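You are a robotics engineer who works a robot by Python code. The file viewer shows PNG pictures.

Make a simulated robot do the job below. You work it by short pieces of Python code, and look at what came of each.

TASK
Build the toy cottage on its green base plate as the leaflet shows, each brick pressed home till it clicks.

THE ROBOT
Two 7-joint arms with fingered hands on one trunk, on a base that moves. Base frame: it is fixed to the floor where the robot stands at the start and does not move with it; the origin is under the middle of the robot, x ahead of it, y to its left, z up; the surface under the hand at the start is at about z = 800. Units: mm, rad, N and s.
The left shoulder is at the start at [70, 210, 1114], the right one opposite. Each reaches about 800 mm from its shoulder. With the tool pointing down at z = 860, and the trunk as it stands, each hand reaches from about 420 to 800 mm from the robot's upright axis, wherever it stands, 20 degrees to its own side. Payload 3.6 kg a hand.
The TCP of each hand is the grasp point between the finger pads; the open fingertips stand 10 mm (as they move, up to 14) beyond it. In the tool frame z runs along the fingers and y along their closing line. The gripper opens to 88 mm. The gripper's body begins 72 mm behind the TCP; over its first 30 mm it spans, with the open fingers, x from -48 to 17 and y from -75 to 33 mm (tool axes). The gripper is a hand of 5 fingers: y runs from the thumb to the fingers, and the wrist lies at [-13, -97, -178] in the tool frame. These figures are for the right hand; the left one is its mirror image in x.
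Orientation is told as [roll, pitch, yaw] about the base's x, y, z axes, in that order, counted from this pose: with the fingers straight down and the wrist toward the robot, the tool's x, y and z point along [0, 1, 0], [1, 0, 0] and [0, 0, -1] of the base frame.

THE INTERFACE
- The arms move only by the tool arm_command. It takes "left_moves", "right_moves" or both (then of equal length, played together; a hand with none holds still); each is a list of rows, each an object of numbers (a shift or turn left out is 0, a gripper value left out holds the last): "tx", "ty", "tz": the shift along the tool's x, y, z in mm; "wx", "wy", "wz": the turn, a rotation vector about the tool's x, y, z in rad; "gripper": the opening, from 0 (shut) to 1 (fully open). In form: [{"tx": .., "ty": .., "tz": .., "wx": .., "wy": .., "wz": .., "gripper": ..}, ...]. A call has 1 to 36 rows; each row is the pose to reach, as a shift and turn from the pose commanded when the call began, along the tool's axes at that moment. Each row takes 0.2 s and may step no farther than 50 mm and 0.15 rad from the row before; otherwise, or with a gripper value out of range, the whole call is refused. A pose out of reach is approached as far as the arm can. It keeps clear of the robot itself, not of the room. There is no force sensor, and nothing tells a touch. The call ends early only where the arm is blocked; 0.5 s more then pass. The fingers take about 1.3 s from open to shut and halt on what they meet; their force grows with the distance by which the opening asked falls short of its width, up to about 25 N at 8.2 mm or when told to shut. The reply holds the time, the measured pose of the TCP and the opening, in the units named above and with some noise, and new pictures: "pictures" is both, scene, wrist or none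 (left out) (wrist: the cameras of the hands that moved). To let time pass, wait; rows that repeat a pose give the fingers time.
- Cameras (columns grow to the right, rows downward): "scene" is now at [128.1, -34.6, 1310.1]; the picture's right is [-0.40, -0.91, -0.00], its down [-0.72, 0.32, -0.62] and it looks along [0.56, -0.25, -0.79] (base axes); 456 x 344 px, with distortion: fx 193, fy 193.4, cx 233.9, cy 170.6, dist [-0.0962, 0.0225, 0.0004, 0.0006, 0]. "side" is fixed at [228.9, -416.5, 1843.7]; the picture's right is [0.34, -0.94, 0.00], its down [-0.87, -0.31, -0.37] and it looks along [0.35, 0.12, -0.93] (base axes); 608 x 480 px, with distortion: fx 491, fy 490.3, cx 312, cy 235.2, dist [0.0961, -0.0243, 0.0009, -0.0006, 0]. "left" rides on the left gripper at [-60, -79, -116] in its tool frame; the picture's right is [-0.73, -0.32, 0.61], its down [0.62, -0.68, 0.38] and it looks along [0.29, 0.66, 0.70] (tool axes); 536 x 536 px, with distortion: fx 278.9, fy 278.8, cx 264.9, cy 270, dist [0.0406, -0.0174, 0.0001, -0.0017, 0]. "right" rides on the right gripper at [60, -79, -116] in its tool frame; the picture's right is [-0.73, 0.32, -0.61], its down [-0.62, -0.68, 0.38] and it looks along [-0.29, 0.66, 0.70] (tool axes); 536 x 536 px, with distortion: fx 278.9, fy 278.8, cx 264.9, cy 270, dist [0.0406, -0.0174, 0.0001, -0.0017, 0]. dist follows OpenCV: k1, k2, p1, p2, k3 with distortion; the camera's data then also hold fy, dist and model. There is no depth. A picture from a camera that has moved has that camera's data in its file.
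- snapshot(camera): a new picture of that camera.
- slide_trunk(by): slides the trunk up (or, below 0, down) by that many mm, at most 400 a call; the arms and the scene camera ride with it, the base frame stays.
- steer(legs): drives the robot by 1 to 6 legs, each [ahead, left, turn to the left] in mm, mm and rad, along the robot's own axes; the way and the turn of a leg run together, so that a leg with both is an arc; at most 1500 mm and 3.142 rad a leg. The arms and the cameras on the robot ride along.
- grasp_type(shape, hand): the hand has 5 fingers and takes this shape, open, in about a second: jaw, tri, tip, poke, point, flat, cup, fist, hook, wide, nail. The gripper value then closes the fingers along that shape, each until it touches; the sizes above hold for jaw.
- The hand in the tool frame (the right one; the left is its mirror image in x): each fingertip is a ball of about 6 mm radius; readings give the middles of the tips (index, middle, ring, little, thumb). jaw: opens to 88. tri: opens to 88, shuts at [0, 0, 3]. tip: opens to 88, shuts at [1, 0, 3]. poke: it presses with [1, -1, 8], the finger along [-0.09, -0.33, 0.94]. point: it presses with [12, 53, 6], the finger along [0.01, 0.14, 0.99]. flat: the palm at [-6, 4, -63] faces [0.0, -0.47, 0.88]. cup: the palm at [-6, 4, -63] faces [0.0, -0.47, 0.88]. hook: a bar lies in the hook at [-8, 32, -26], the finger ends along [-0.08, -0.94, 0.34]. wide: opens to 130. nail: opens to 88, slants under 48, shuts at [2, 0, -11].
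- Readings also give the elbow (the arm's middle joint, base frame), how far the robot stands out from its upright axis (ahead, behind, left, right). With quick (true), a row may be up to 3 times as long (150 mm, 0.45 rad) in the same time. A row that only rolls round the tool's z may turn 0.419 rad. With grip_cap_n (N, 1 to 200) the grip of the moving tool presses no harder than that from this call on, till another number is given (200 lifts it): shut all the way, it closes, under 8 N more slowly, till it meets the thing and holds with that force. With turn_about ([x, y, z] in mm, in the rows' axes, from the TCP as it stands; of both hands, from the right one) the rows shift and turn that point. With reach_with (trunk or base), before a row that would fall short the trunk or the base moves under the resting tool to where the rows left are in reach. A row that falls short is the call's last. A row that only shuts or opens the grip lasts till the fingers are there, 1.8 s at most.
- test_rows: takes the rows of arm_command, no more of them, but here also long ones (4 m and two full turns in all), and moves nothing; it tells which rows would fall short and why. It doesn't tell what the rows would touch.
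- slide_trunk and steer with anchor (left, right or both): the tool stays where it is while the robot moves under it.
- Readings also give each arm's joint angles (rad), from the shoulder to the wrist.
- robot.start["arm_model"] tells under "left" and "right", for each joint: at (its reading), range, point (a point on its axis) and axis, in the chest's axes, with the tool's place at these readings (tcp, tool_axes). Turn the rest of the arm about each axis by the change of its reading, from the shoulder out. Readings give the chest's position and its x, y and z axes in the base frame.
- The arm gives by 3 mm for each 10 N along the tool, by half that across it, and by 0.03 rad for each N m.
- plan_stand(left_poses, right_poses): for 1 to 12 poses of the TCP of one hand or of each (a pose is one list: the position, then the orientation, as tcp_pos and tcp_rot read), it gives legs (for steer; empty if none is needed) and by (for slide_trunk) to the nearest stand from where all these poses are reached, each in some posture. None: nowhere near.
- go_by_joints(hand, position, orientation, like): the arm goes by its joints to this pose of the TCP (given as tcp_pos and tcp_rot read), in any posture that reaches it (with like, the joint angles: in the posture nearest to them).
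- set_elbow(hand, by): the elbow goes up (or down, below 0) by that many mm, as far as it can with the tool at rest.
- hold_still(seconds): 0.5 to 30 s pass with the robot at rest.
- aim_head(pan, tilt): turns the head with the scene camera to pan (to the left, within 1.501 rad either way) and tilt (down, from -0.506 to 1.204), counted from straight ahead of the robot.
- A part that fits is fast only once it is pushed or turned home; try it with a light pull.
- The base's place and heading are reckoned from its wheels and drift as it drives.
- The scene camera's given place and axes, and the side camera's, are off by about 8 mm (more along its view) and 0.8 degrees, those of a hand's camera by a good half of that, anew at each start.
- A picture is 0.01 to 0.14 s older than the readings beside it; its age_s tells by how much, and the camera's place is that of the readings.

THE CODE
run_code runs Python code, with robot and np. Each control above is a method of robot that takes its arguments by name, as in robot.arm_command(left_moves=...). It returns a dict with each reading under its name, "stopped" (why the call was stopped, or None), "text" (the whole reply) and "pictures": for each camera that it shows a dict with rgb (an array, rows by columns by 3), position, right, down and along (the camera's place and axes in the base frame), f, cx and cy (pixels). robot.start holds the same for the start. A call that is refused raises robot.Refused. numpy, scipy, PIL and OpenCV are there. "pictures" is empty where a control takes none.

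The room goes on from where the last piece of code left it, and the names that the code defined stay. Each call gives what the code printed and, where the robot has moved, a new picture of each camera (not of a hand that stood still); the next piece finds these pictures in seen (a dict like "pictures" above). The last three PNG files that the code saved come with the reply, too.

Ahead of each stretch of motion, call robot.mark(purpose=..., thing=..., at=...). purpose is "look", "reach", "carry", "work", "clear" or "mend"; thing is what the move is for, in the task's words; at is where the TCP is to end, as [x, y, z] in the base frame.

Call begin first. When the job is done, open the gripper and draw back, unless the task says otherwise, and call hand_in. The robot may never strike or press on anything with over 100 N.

Request:
begin()

```text
The code runs in /workdir/runs/start0.
clock: 0.0
left_tcp_pos: [567.5, 38.6, 1098.2]
left_tcp_rot: [0.003, 0.001, -0.002]
left_opening: 87.8
left_shape: jaw
left_fingertips: [[-4.9, 48.4, 2.5], [8.7, 50.2, 2.5], [22.5, 50.1, 0.4], [35.6, 48.5, -15.9], [0.3, -50.0, 0.6]]
left_joint angles: [2.023, 0.424, -1.658, 1.607, 1.386, -1.412, 1.206]
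left_elbow: [332.7, 310.4, 1238.3]
right_tcp_pos: [442.3, -357.1, 1032.0]
right_tcp_rot: [0.0, 0.001, 0.003]
right_opening: 87.6
right_shape: jaw
right_fingertips: [[4.7, 48.8, 2.0], [-9.6, 49.8, 3.4], [-24.2, 50.2, -0.2], [-36.2, 48.4, -16.0], [0.1, -49.1, 0.8]]
right_joint angles: [0.672, 1.491, -0.283, 2.175, 1.356, -1.405, 0.632]
right_elbow: [114.2, -515.4, 1105.3]
trunk travel left (down, up): [-650.0, 290.0]
robot x, y, heading: [1.3, 0.1, 0.002]
stands out: [631.0, 267.0, 373.0, 585.0]
chest position: [2.9, -1.3, 1113.2]
chest axes: [[1.0, 0.0, -0.0025], [0.0, 1.0, 0.0012], [0.0025, -0.0012, 1.0]]
head pan, tilt: [-0.417, 0.902]
at 0 s; pictures: scene, right, left, side
```

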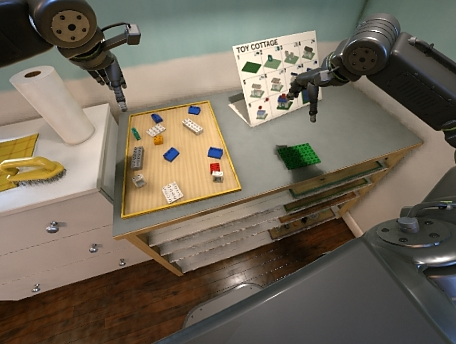

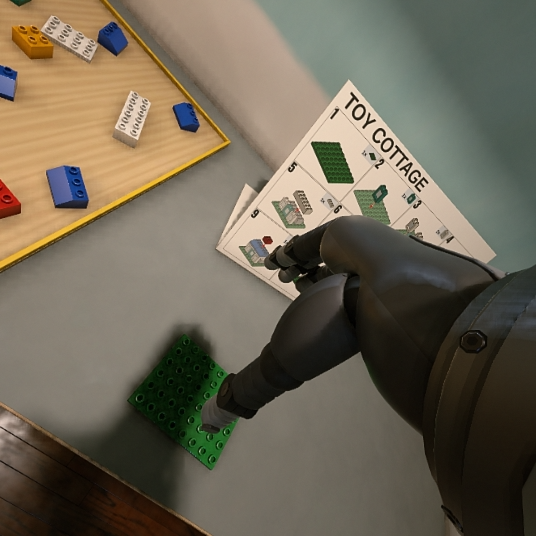

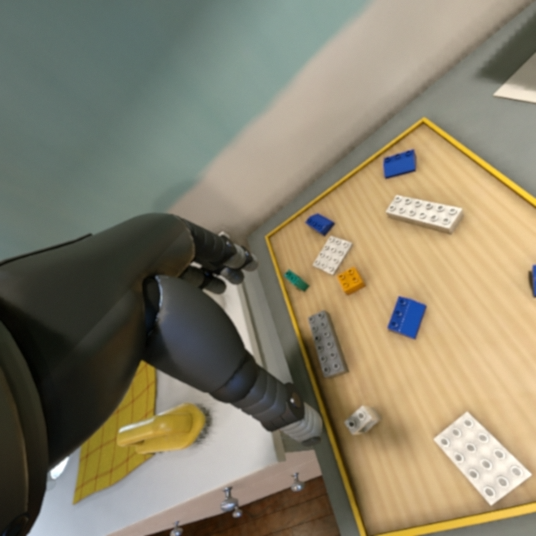

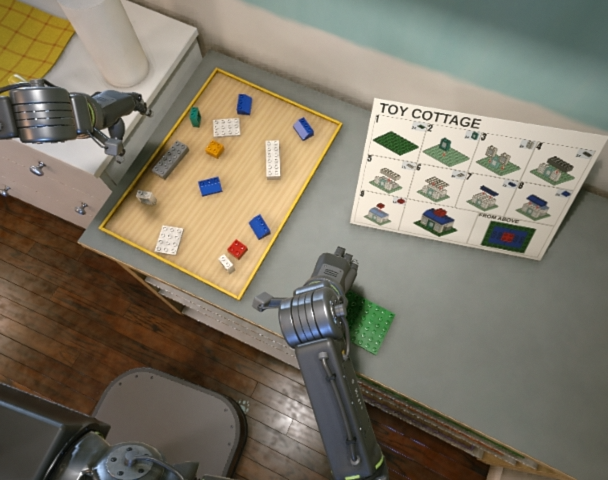

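```python
import cv2, json, os
from PIL import Image
print(robot.start.keys())
for k,v in robot.start['pictures'].items():
    print(k, {a:(b if a!='rgb' else b.shape) for a,b in v.items()})
def crop(img, box, s, name):
    x0,y0,x1,y1=box
    im=Image.fromarray(img[y0:y1,x0:x1]).resize((int((x1-x0)*s),int((y1-y0)*s)),Image.LANCZOS)
    im.save(name)
P0=robot.start['pictures']
crop(P0['side']['rgb'],(340,85,608,275),5,'a.png')
crop(P0['side']['rgb'],(90,55,350,305),5,'b.png')
print(os.getcwd(), os.listdir('.'))
print(robot.start['arm_model'])
```

```text
dict_keys(['stopped', 'text', 'clock', 'left_tcp_pos', 'left_tcp_rot', 'left_opening', 'left_shape', 'left_fingertips', 'left_joint angles', 'left_elbow', 'right_tcp_pos', 'right_tcp_rot', 'right_opening', 'right_shape', 'right_fingertips', 'right_joint angles', 'right_elbow', 'trunk travel left (down, up)', 'robot x, y, heading', 'stands out', 'chest position', 'chest axes', 'head pan, tilt', 'pictures', 'arm_model'])
scene {'position': array([ 128.1,  -34.6, 1310.1]), 'right': array([-4.047e-01, -9.144e-01, -1.000e-04]), 'down': array([-0.7196,  0.3185, -0.617 ]), 'along': array([ 0.5643, -0.2497, -0.7869]), 'f': 193.0, 'cx': 233.9, 'cy': 170.6, 'fy': 193.4, 'dist': array([-0.0962,  0.0225,  0.0004,  0.0006,  0.    ]), 'model': 'radial', 'age_s': 0.015, 'rgb': (344, 456, 3)}
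right {'position': array([ 363.3, -297.7, 1150.3]), 'right': array([ 0.3248, -0.7253,  0.6069]), 'down': array([-0.6812, -0.6246, -0.3819]), 'along': array([ 0.6561, -0.2894, -0.697 ]), 'f': 278.9, 'cx': 264.9, 'cy': 270.0, 'fy': 278.8, 'dist': array([ 0.0406, -0.0174,  0.0001, -0.0017,  0.    ]), 'model': 'radial', 'age_s': 0.041, 'rgb': (536, 536, 3)}
left {'position': array([ 487.3,  -21.4, 1213.8]), 'right': array([-0.3227, -0.7255, -0.6078]), 'down': array([-0.6818,  0.6237, -0.3824]), 'along': array([ 0.6565,  0.2911, -0.6959]), 'f': 278.9, 'cx': 264.9, 'cy': 270.0, 'fy': 278.8, 'dist': array([ 0.0406, -0.0174,  0.0001, -0.0017,  0.    ]), 'model': 'radial', 'age_s': 0.043, 'rgb': (536, 536, 3)}
side {'position': array([ 228.9, -416.5, 1843.7]), 'right': array([ 0.3374, -0.9414,  0.    ]), 'down': array([-0.8748, -0.3136, -0.3692]), 'along': array([ 0.3476,  0.1246, -0.9293]), 'f': 491.0, 'cx': 312.0, 'cy': 235.2, 'fy': 490.3, 'dist': array([ 0.0961, -0.0243,  0.0009, -0.0006,  0.    ]), 'model': 'radial', 'age_s': 0.039, 'rgb': (480, 608, 3)}
/workdir/runs/start0 ['now.json', '.link', '.new', 'a.png', '.mark', '.shown', 'printed.txt', 'pics', 'b.png']
{'left': {'at': [2.02301, 0.42394, -1.65771, 1.60675, 1.38492, -1.41215, 1.20567], 'range': [[-1.15192, 2.96706], [-0.40143, 2.56563], [-2.56563, 2.56563], [0.03491, 2.51327], [-2.86234, 2.86234], [-1.41372, 1.41372], [-3.00197, 3.00197]], 'point': [[67.2, 143.7, 0.1], [67.2, 211.6, 0.1], [142.6, 249.5, 36.9], [330.2, 311.5, 125.7], [389.6, 236.6, 145.7], [464.1, 54.0, 163.3], [497.4, 53.9, 119.5]], 'axis': [[0.0, -1.0, 0.0012], [-0.4393, 0.0011, 0.8984], [-0.8189, -0.4118, -0.3999], [0.4055, 0.078, -0.9107], [-0.3765, 0.9222, -0.0887], [-0.7437, -0.3579, -0.5646], [-0.605, 0.001, 0.7962]], 'slides': [False, False, False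, False, False, False, False], 'tcp': [561.7, 41.2, -14.1], 'tool_axes': [[-0.0002, 1.0, -0.0013], [1.0, 0.0002, 0.004], [0.004, -0.0013, -1.0]]}, 'right': {'at': [0.67195, 1.49138, -0.28344, 2.17381, 1.35612, -1.40516, 0.63198], 'range': [[-1.15192, 2.96706], [-0.40143, 2.56563], [-2.56563, 2.56563], [0.03491, 2.51327], [-2.86234, 2.86234], [-1.41372, 1.41372], [-3.00197, 3.00197]], 'point': [[67.2, -141.0, 0.5], [67.2, -209.0, 0.6], [71.8, -300.7, -5.0], [109.3, -514.1, -7.0], [194.1, -483.2, 30.4], [339.2, -367.6, 99.5], [372.5, -367.6, 55.7]], 'axis': [[0.0, -1.0, 0.0012], [-0.781, -0.0007, -0.6245], [0.0495, -0.9969, -0.0608], [-0.3792, -0.0751, 0.9223], [0.7329, 0.5841, 0.3489], [0.4711, -0.8057, 0.359], [0.6049, -0.0011, -0.7963]], 'slides': [False, False, False, False, False, False, False], 'tcp': [436.8, -355.3, -78.0], 'tool_axes': [[-0.001, 1.0, -0.0021], [1.0, 0.001, 0.0039], [0.0039, -0.0021, -1.0]]}}
at 0 s; pictures: a.png, b.png
```

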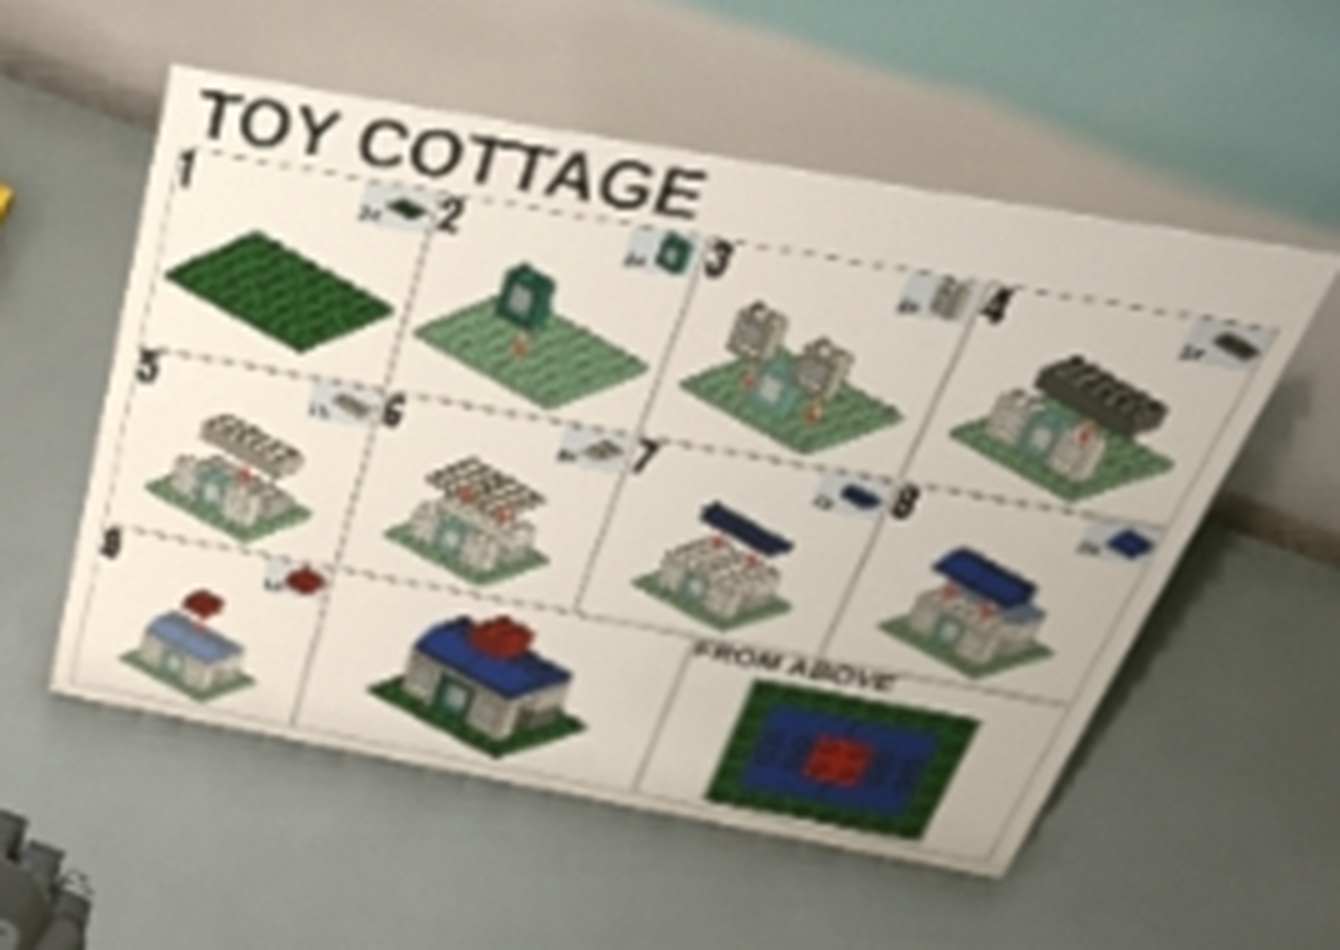

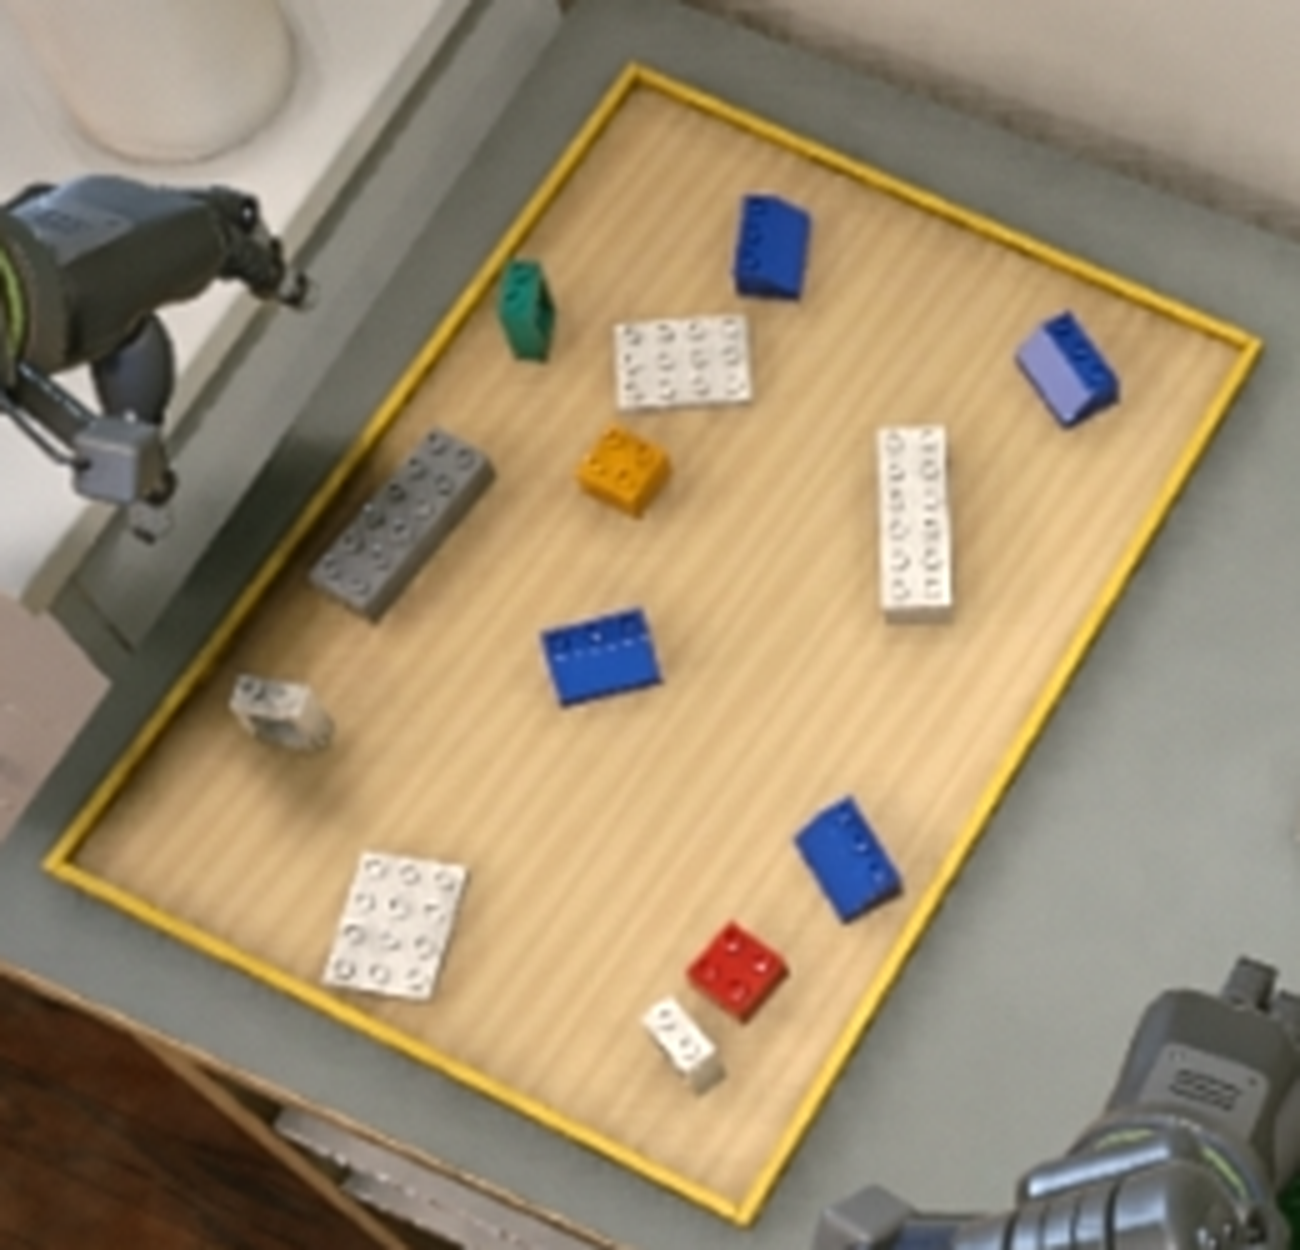

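```python
def snap(cam, n=1):
    acc=None
    for i in range(n):
        r=robot.snapshot(camera=cam)
        p=r['pictures'][cam]
        acc = p['rgb'].astype(np.float32) if acc is None else acc+p['rgb']
    p=dict(p); p['rgb']=np.clip(acc/n+0.5,0,255).astype(np.uint8)
    return p
import time
t=time.time()
S={c:snap(c,6) for c in ['side','right','left','scene']}
print(time.time()-t)
r=robot.snapshot(camera='side'); print(r['text'])
crop(S['right']['rgb'],(210,70,500,310),5,'a.png')
crop(S['scene']['rgb'],(220,20,340,135),10,'b.png')
crop(S['side']['rgb'],(340,85,608,275),5,'c.png')
```

```text
13.441178321838379
taken
at 0 s; pictures: a.png, b.png, c.png
```

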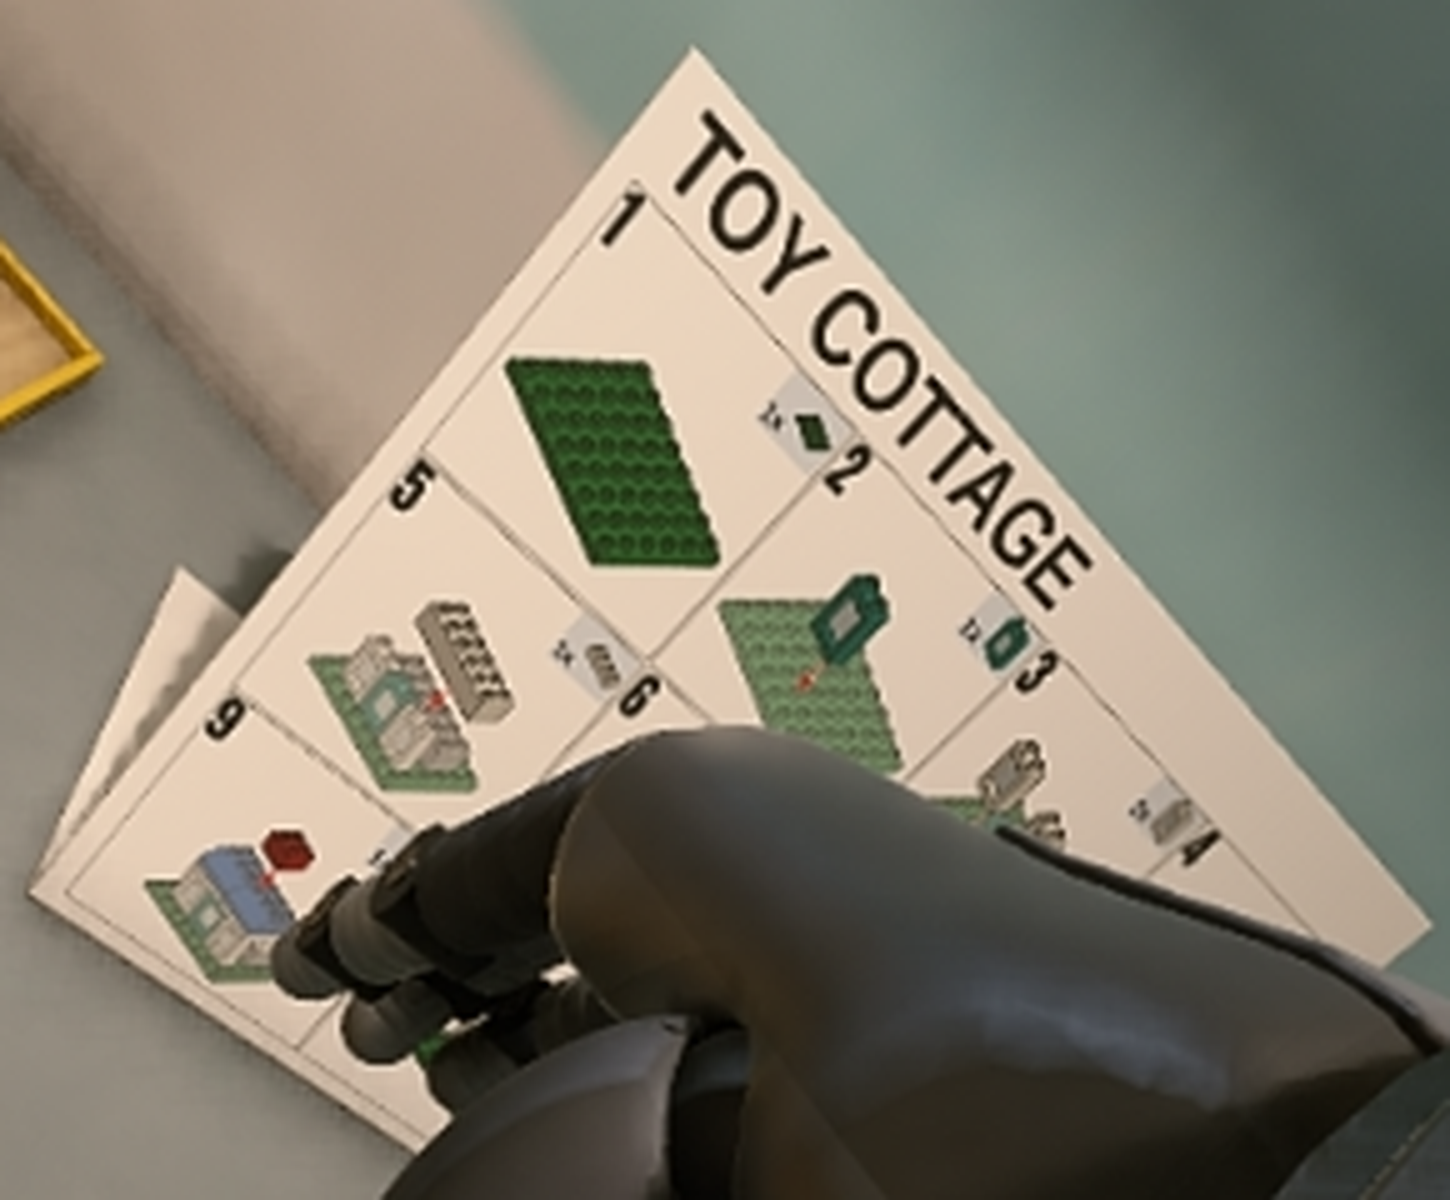

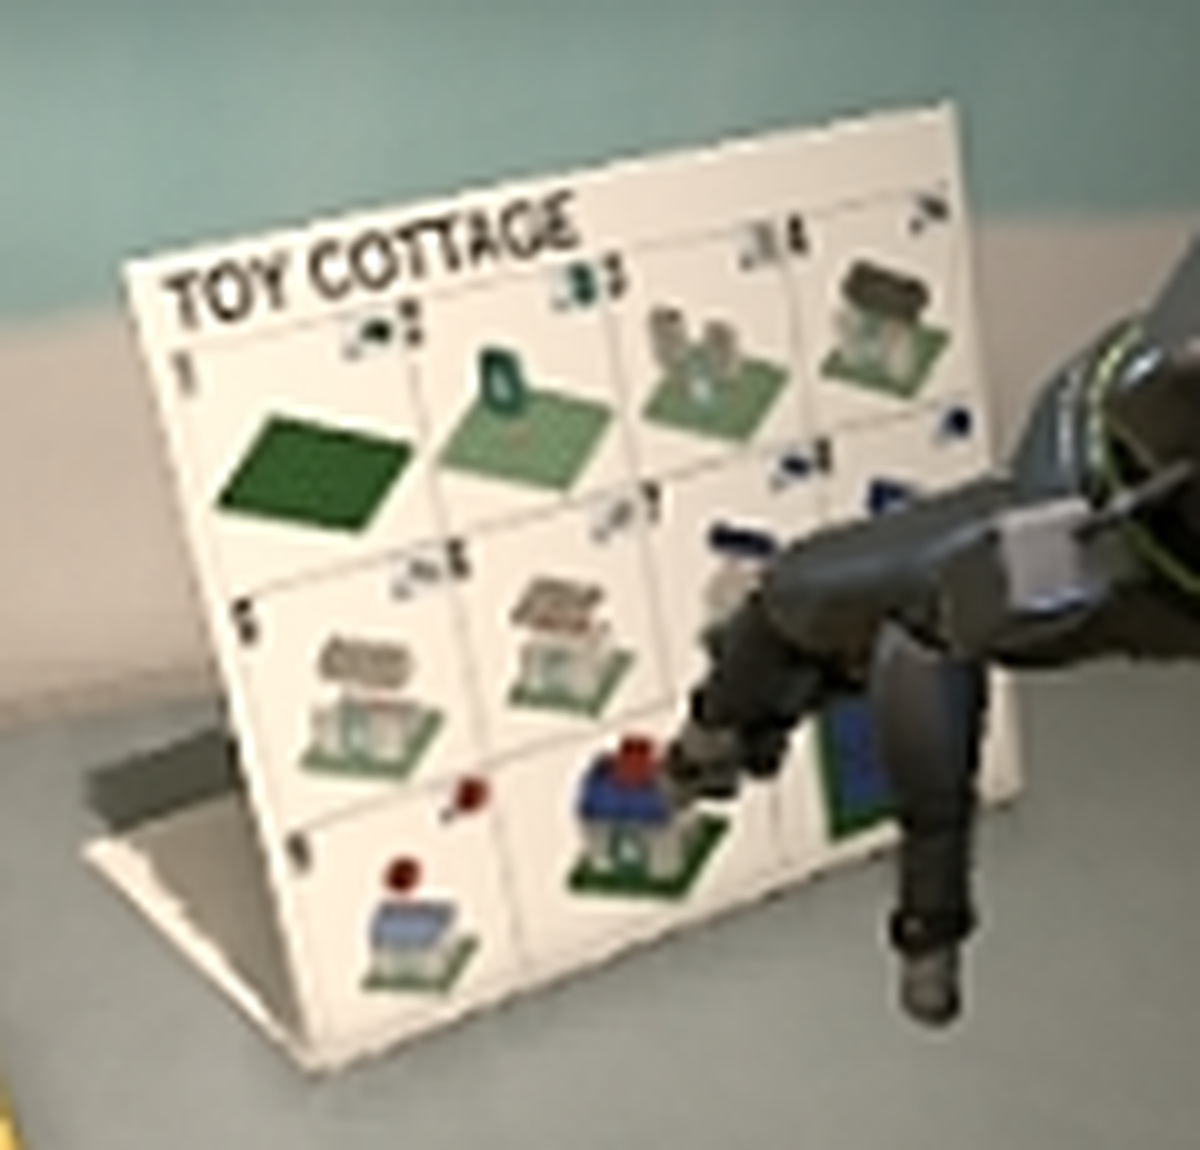

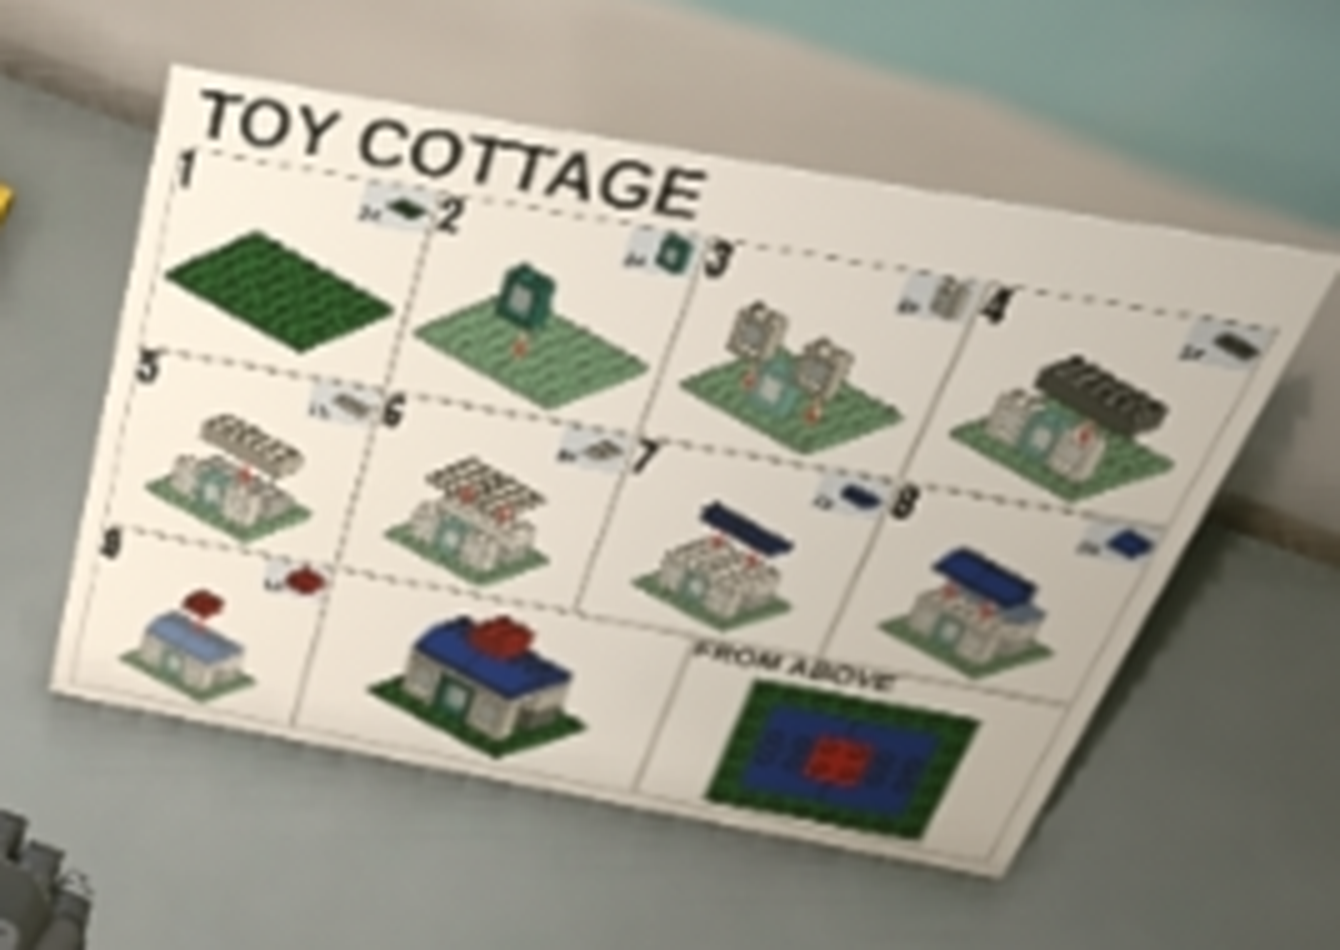

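```python
from scipy.spatial.transform import Rotation as Rot
from scipy.optimize import least_squares
def K(p): return np.array([[p['f'],0,p['cx']],[0,p.get('fy',p['f']),p['cy']],[0,0,1.]])
def Rc(p):
    M=np.array([p['right'],p['down'],p['along']],float)
    u,s,vt=np.linalg.svd(M); return u@vt   # world->cam
def proj(p,X):
    X=np.asarray(X,float); sh=X.shape[:-1]
    Y=(X.reshape(-1,3)-p['position'])@Rc(p).T
    x=Y[:,0]/Y[:,2]; y=Y[:,1]/Y[:,2]
    k1,k2,p1,p2,k3=p['dist']; r2=x*x+y*y
    f=1+k1*r2+k2*r2*r2+k3*r2**3
    xd=x*f+2*p1*x*y+p2*(r2+2*x*x); yd=y*f+p1*(r2+2*y*y)+2*p2*x*y
    uv=np.stack([p['f']*xd+p['cx'],p['fy']*yd+p['cy']],-1)
    uv[(Y[:,2]<=1)|(r2>3.5)]=-1e4
    return uv.reshape(sh+(2,))
def ray(p,uv):
    uv=np.asarray(uv,float).reshape(-1,1,2)
    n=cv2.undistortPointsIter(uv,K(p),np.asarray(p['dist'],float),None,None,(3,50,1e-9)).reshape(-1,2)
    d=np.c_[n,np.ones(len(n))]@Rc(p)
    return d/np.linalg.norm(d,axis=1,keepdims=True)
def onz(p,uv,z):
    d=ray(p,uv); t=(z-p['position'][2])/d[:,2]
    return p['position']+d*t[:,None]
def tri(obs):
    A=np.zeros((3,3)); b=np.zeros(3)
    for p,uv in obs:
        d=ray(p,uv)[0]; M=np.eye(3)-np.outer(d,d); A+=M; b+=M@p['position']
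    X=np.linalg.solve(A,b)
    return X,[np.round(proj(p,X)-uv,1) for p,uv in obs]
def topview(p,z,x0,x1,y0,y1,s,grid=50):
    # up = +x, left = +y
    xs=x1-np.arange(int((x1-x0)*s))/s; ys=y1-np.arange(int((y1-y0)*s))/s
    X,Y=np.meshgrid(xs,ys,indexing='ij')
    uv=proj(p,np.stack([X,Y,np.full_like(X,z)],-1)).astype(np.float32)
    im=cv2.remap(p['rgb'],uv[...,0],uv[...,1],cv2.INTER_CUBIC)
    if grid:
        for x in np.arange(np.ceil(x0/grid)*grid,x1,grid):
            r=int((x1-x)*s); cv2.line(im,(0,r),(12,r),(255,0,255),1); cv2.putText(im,str(int(x)),(14,r+4),0,0.45,(255,0,255),1)
            for y in np.arange(np.ceil(y0/grid)*grid,y1,grid):
                c=int((y1-y)*s); cv2.drawMarker(im,(c,r),(255,0,255),0,7,1)
        for y in np.arange(np.ceil(y0/grid)*grid,y1,grid):
            c=int((y1-y)*s); cv2.putText(im,str(int(y)),(c-15,14),0,0.45,(255,0,255),1)
    return im
def save(im,n): Image.fromarray(im).save(n)
# tray corners
print(tri([(S['side'],(341.5,123.5)),(S['right'],(230,142)),(S['left'],(425,118)),(S['scene'],(209.5,100.5))]))
print(tri([(S['side'],(216.5,68)),(S['left'],(265.5,236)),(S['scene'],(130,114))]))
print(tri([(S['side'],(239,299)),(S['scene'],(241.5,190))]))
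print(tri([(S['side'],(99.5,228)),(S['scene'],(121.5,218))]))
print('leaflet',tri([(S['side'],(374,98)),(S['right'],(348.5,79)),(S['scene'],(232.5,46))]))
print(tri([(S['side'],(350.5,223)),(S['right'],(215.5,248)),(S['scene'],(251.5,127))]))
print(tri([(S['side'],(608,136)),(S['right'],(496.5,255)),(S['scene'],(315,30))]))
save(topview(S['side'],800,250,950,-750,250,1.4),'a.png')
save(topview(S['right'],800,250,950,-750,250,1.4),'b.png')
save(topview(S['left'],800,250,950,-750,250,1.4),'c.png')
```

```text
(array([ 913.68130894, -249.98710258,  802.96025857]), [array([0.4, 4.5]), array([ 3. , -1.8]), array([-2.6, -4.7]), array([-1.3,  1.8])])
(array([962.80438475, 108.27130428, 809.31308122]), [array([-0.2,  2.7]), array([-1.3, -5.2]), array([-1.1,  1.3])])
(array([ 419.3223636 , -182.9386115 ,  802.65977514]), [array([0.8, 3.2]), array([-1.9, -1.3])])
(array([473.34740559, 180.41171198, 793.98421158]), [array([1.5, 1.4]), array([-1.6, -0.3])])
leaflet (array([ 826.30671531, -331.47478266, 1057.97208491]), [array([1.4, 2.2]), array([ 5.3, -3.2]), array([-1.6,  1.5])])
(array([ 673.10570295, -351.69108498,  795.60857644]), [array([-0.1,  2.7]), array([ 4.1, -3.1]), array([-0.8,  0.9])])
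(array([ 880.01326833, -753.40235357, 1059.59844057]), [array([1.9, 2.7]), array([ 3.5, -2.3]), array([-1.2,  1.2])])
at 0 s; pictures: a.png, b.png, c.png
```

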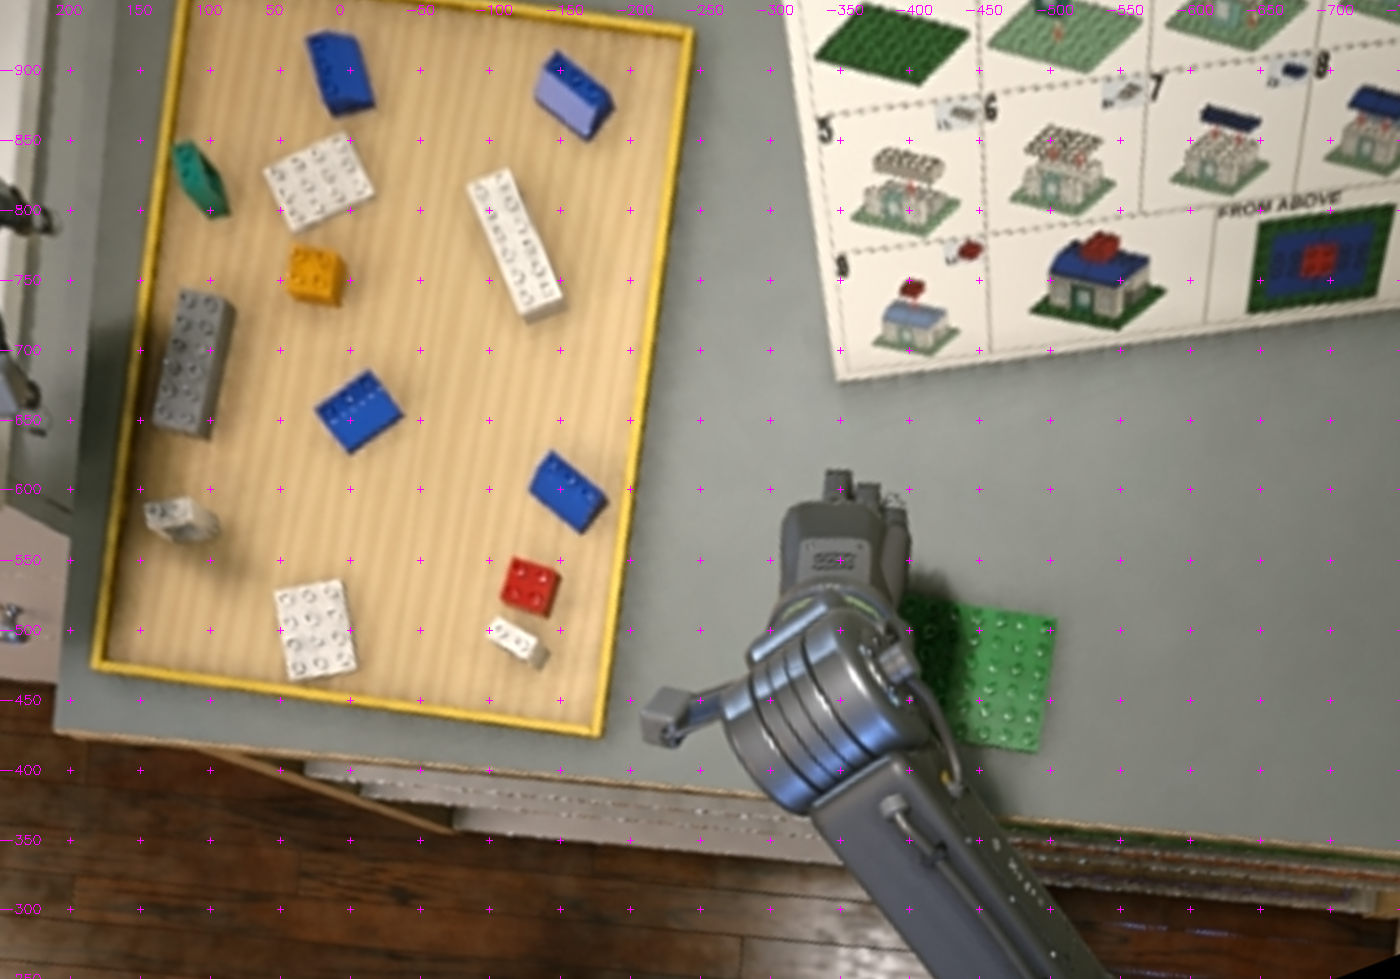

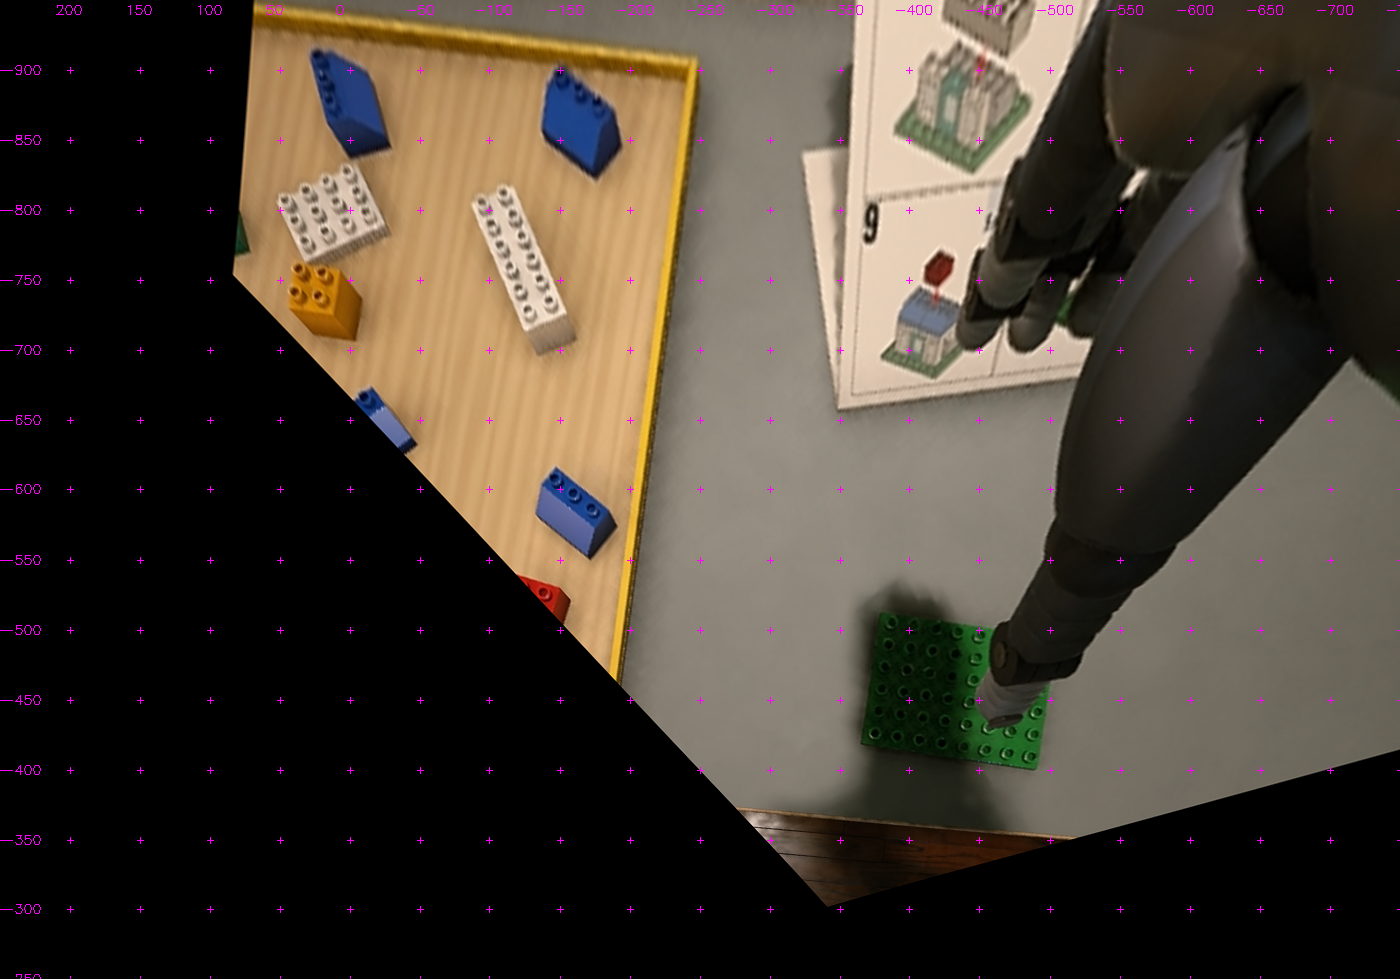

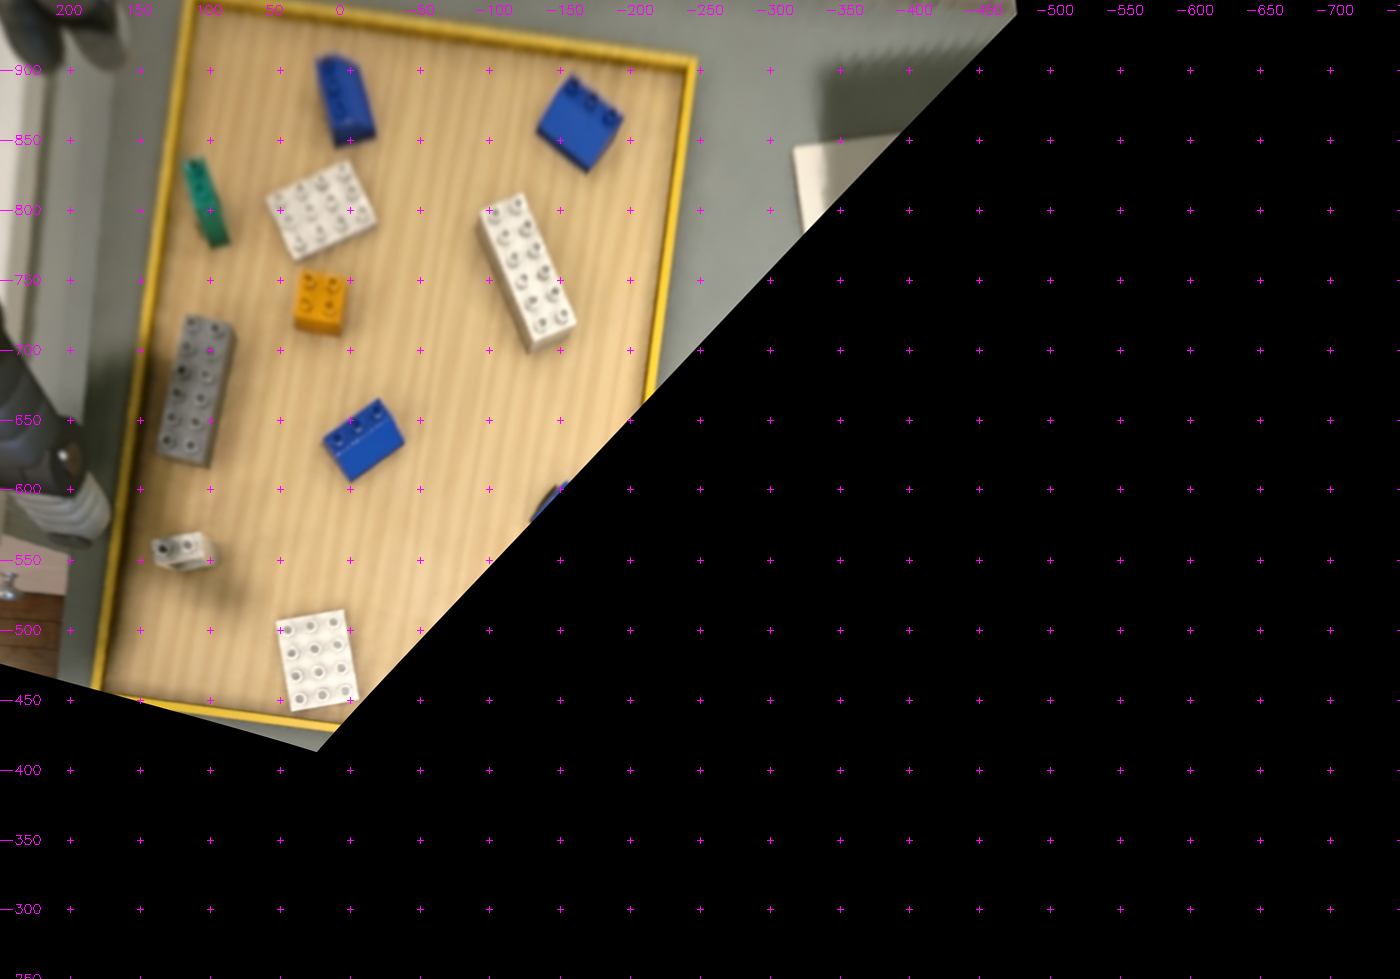

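```python
def undist(p,uv):
    uv=np.asarray(uv,float).reshape(-1,1,2)
    return cv2.undistortPointsIter(uv,K(p),np.asarray(p['dist'],float),None,None,(3,50,1e-9)).reshape(-1,2)
def rect(p,corners,dst,box,s):
    H=cv2.getPerspectiveTransform(np.float32(dst),np.float32(undist(p,corners)))
    x0,y0,x1,y1=box
    U,V=np.meshgrid(x0+np.arange(int((x1-x0)*s))/s,y0+np.arange(int((y1-y0)*s))/s)
    q=np.stack([U,V,np.ones_like(U)],-1)@H.T
    q=q/q[...,2:]
    uv=proj(p,q@Rc(p)*100+p['position']).astype(np.float32)
    return cv2.remap(p['rgb'],uv[...,0],uv[...,1],cv2.INTER_LANCZOS4)
cs=[(340+171/5-.4,85+65/5-.4),(340+1348/5-.4,85+253/5-.4),(340+1002/5-.4,85+876/5-.4),(340+51/5-.4,85+691/5-.4)]
D=[(0,0),(420,0),(420,297),(0,297)]
save(rect(S['side'],cs,D,(0,30,420,297),4),'a.png')
cr=[(210+693/5-.4,70+45/5-.4),(210+1434/5-.4,70+925/5-.4),None,(210+28/5-.4,70+890/5-.4)]
# 4th corner from a homography with inner grid points
import itertools
src=[(693,45),(1434,925),(28,890),(650,662)]
src=[(210+a/5-.4,70+b/5-.4) for a,b in src]
Hs=cv2.getPerspectiveTransform(np.float32(undist(S['side'],cs)),np.float32(D))
g=cv2.perspectiveTransform(np.float32(undist(S['side'],[(340+385/5-.4,85+391/5-.4)]))[None],Hs)[0,0]; print(g)
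save(rect(S['right'],src,[(0,0),(420,0),(0,297),g],(0,30,260,297),5),'b.png')
```

```text
[109.60433 117.53377]
at 0 s; pictures: a.png, b.png
```

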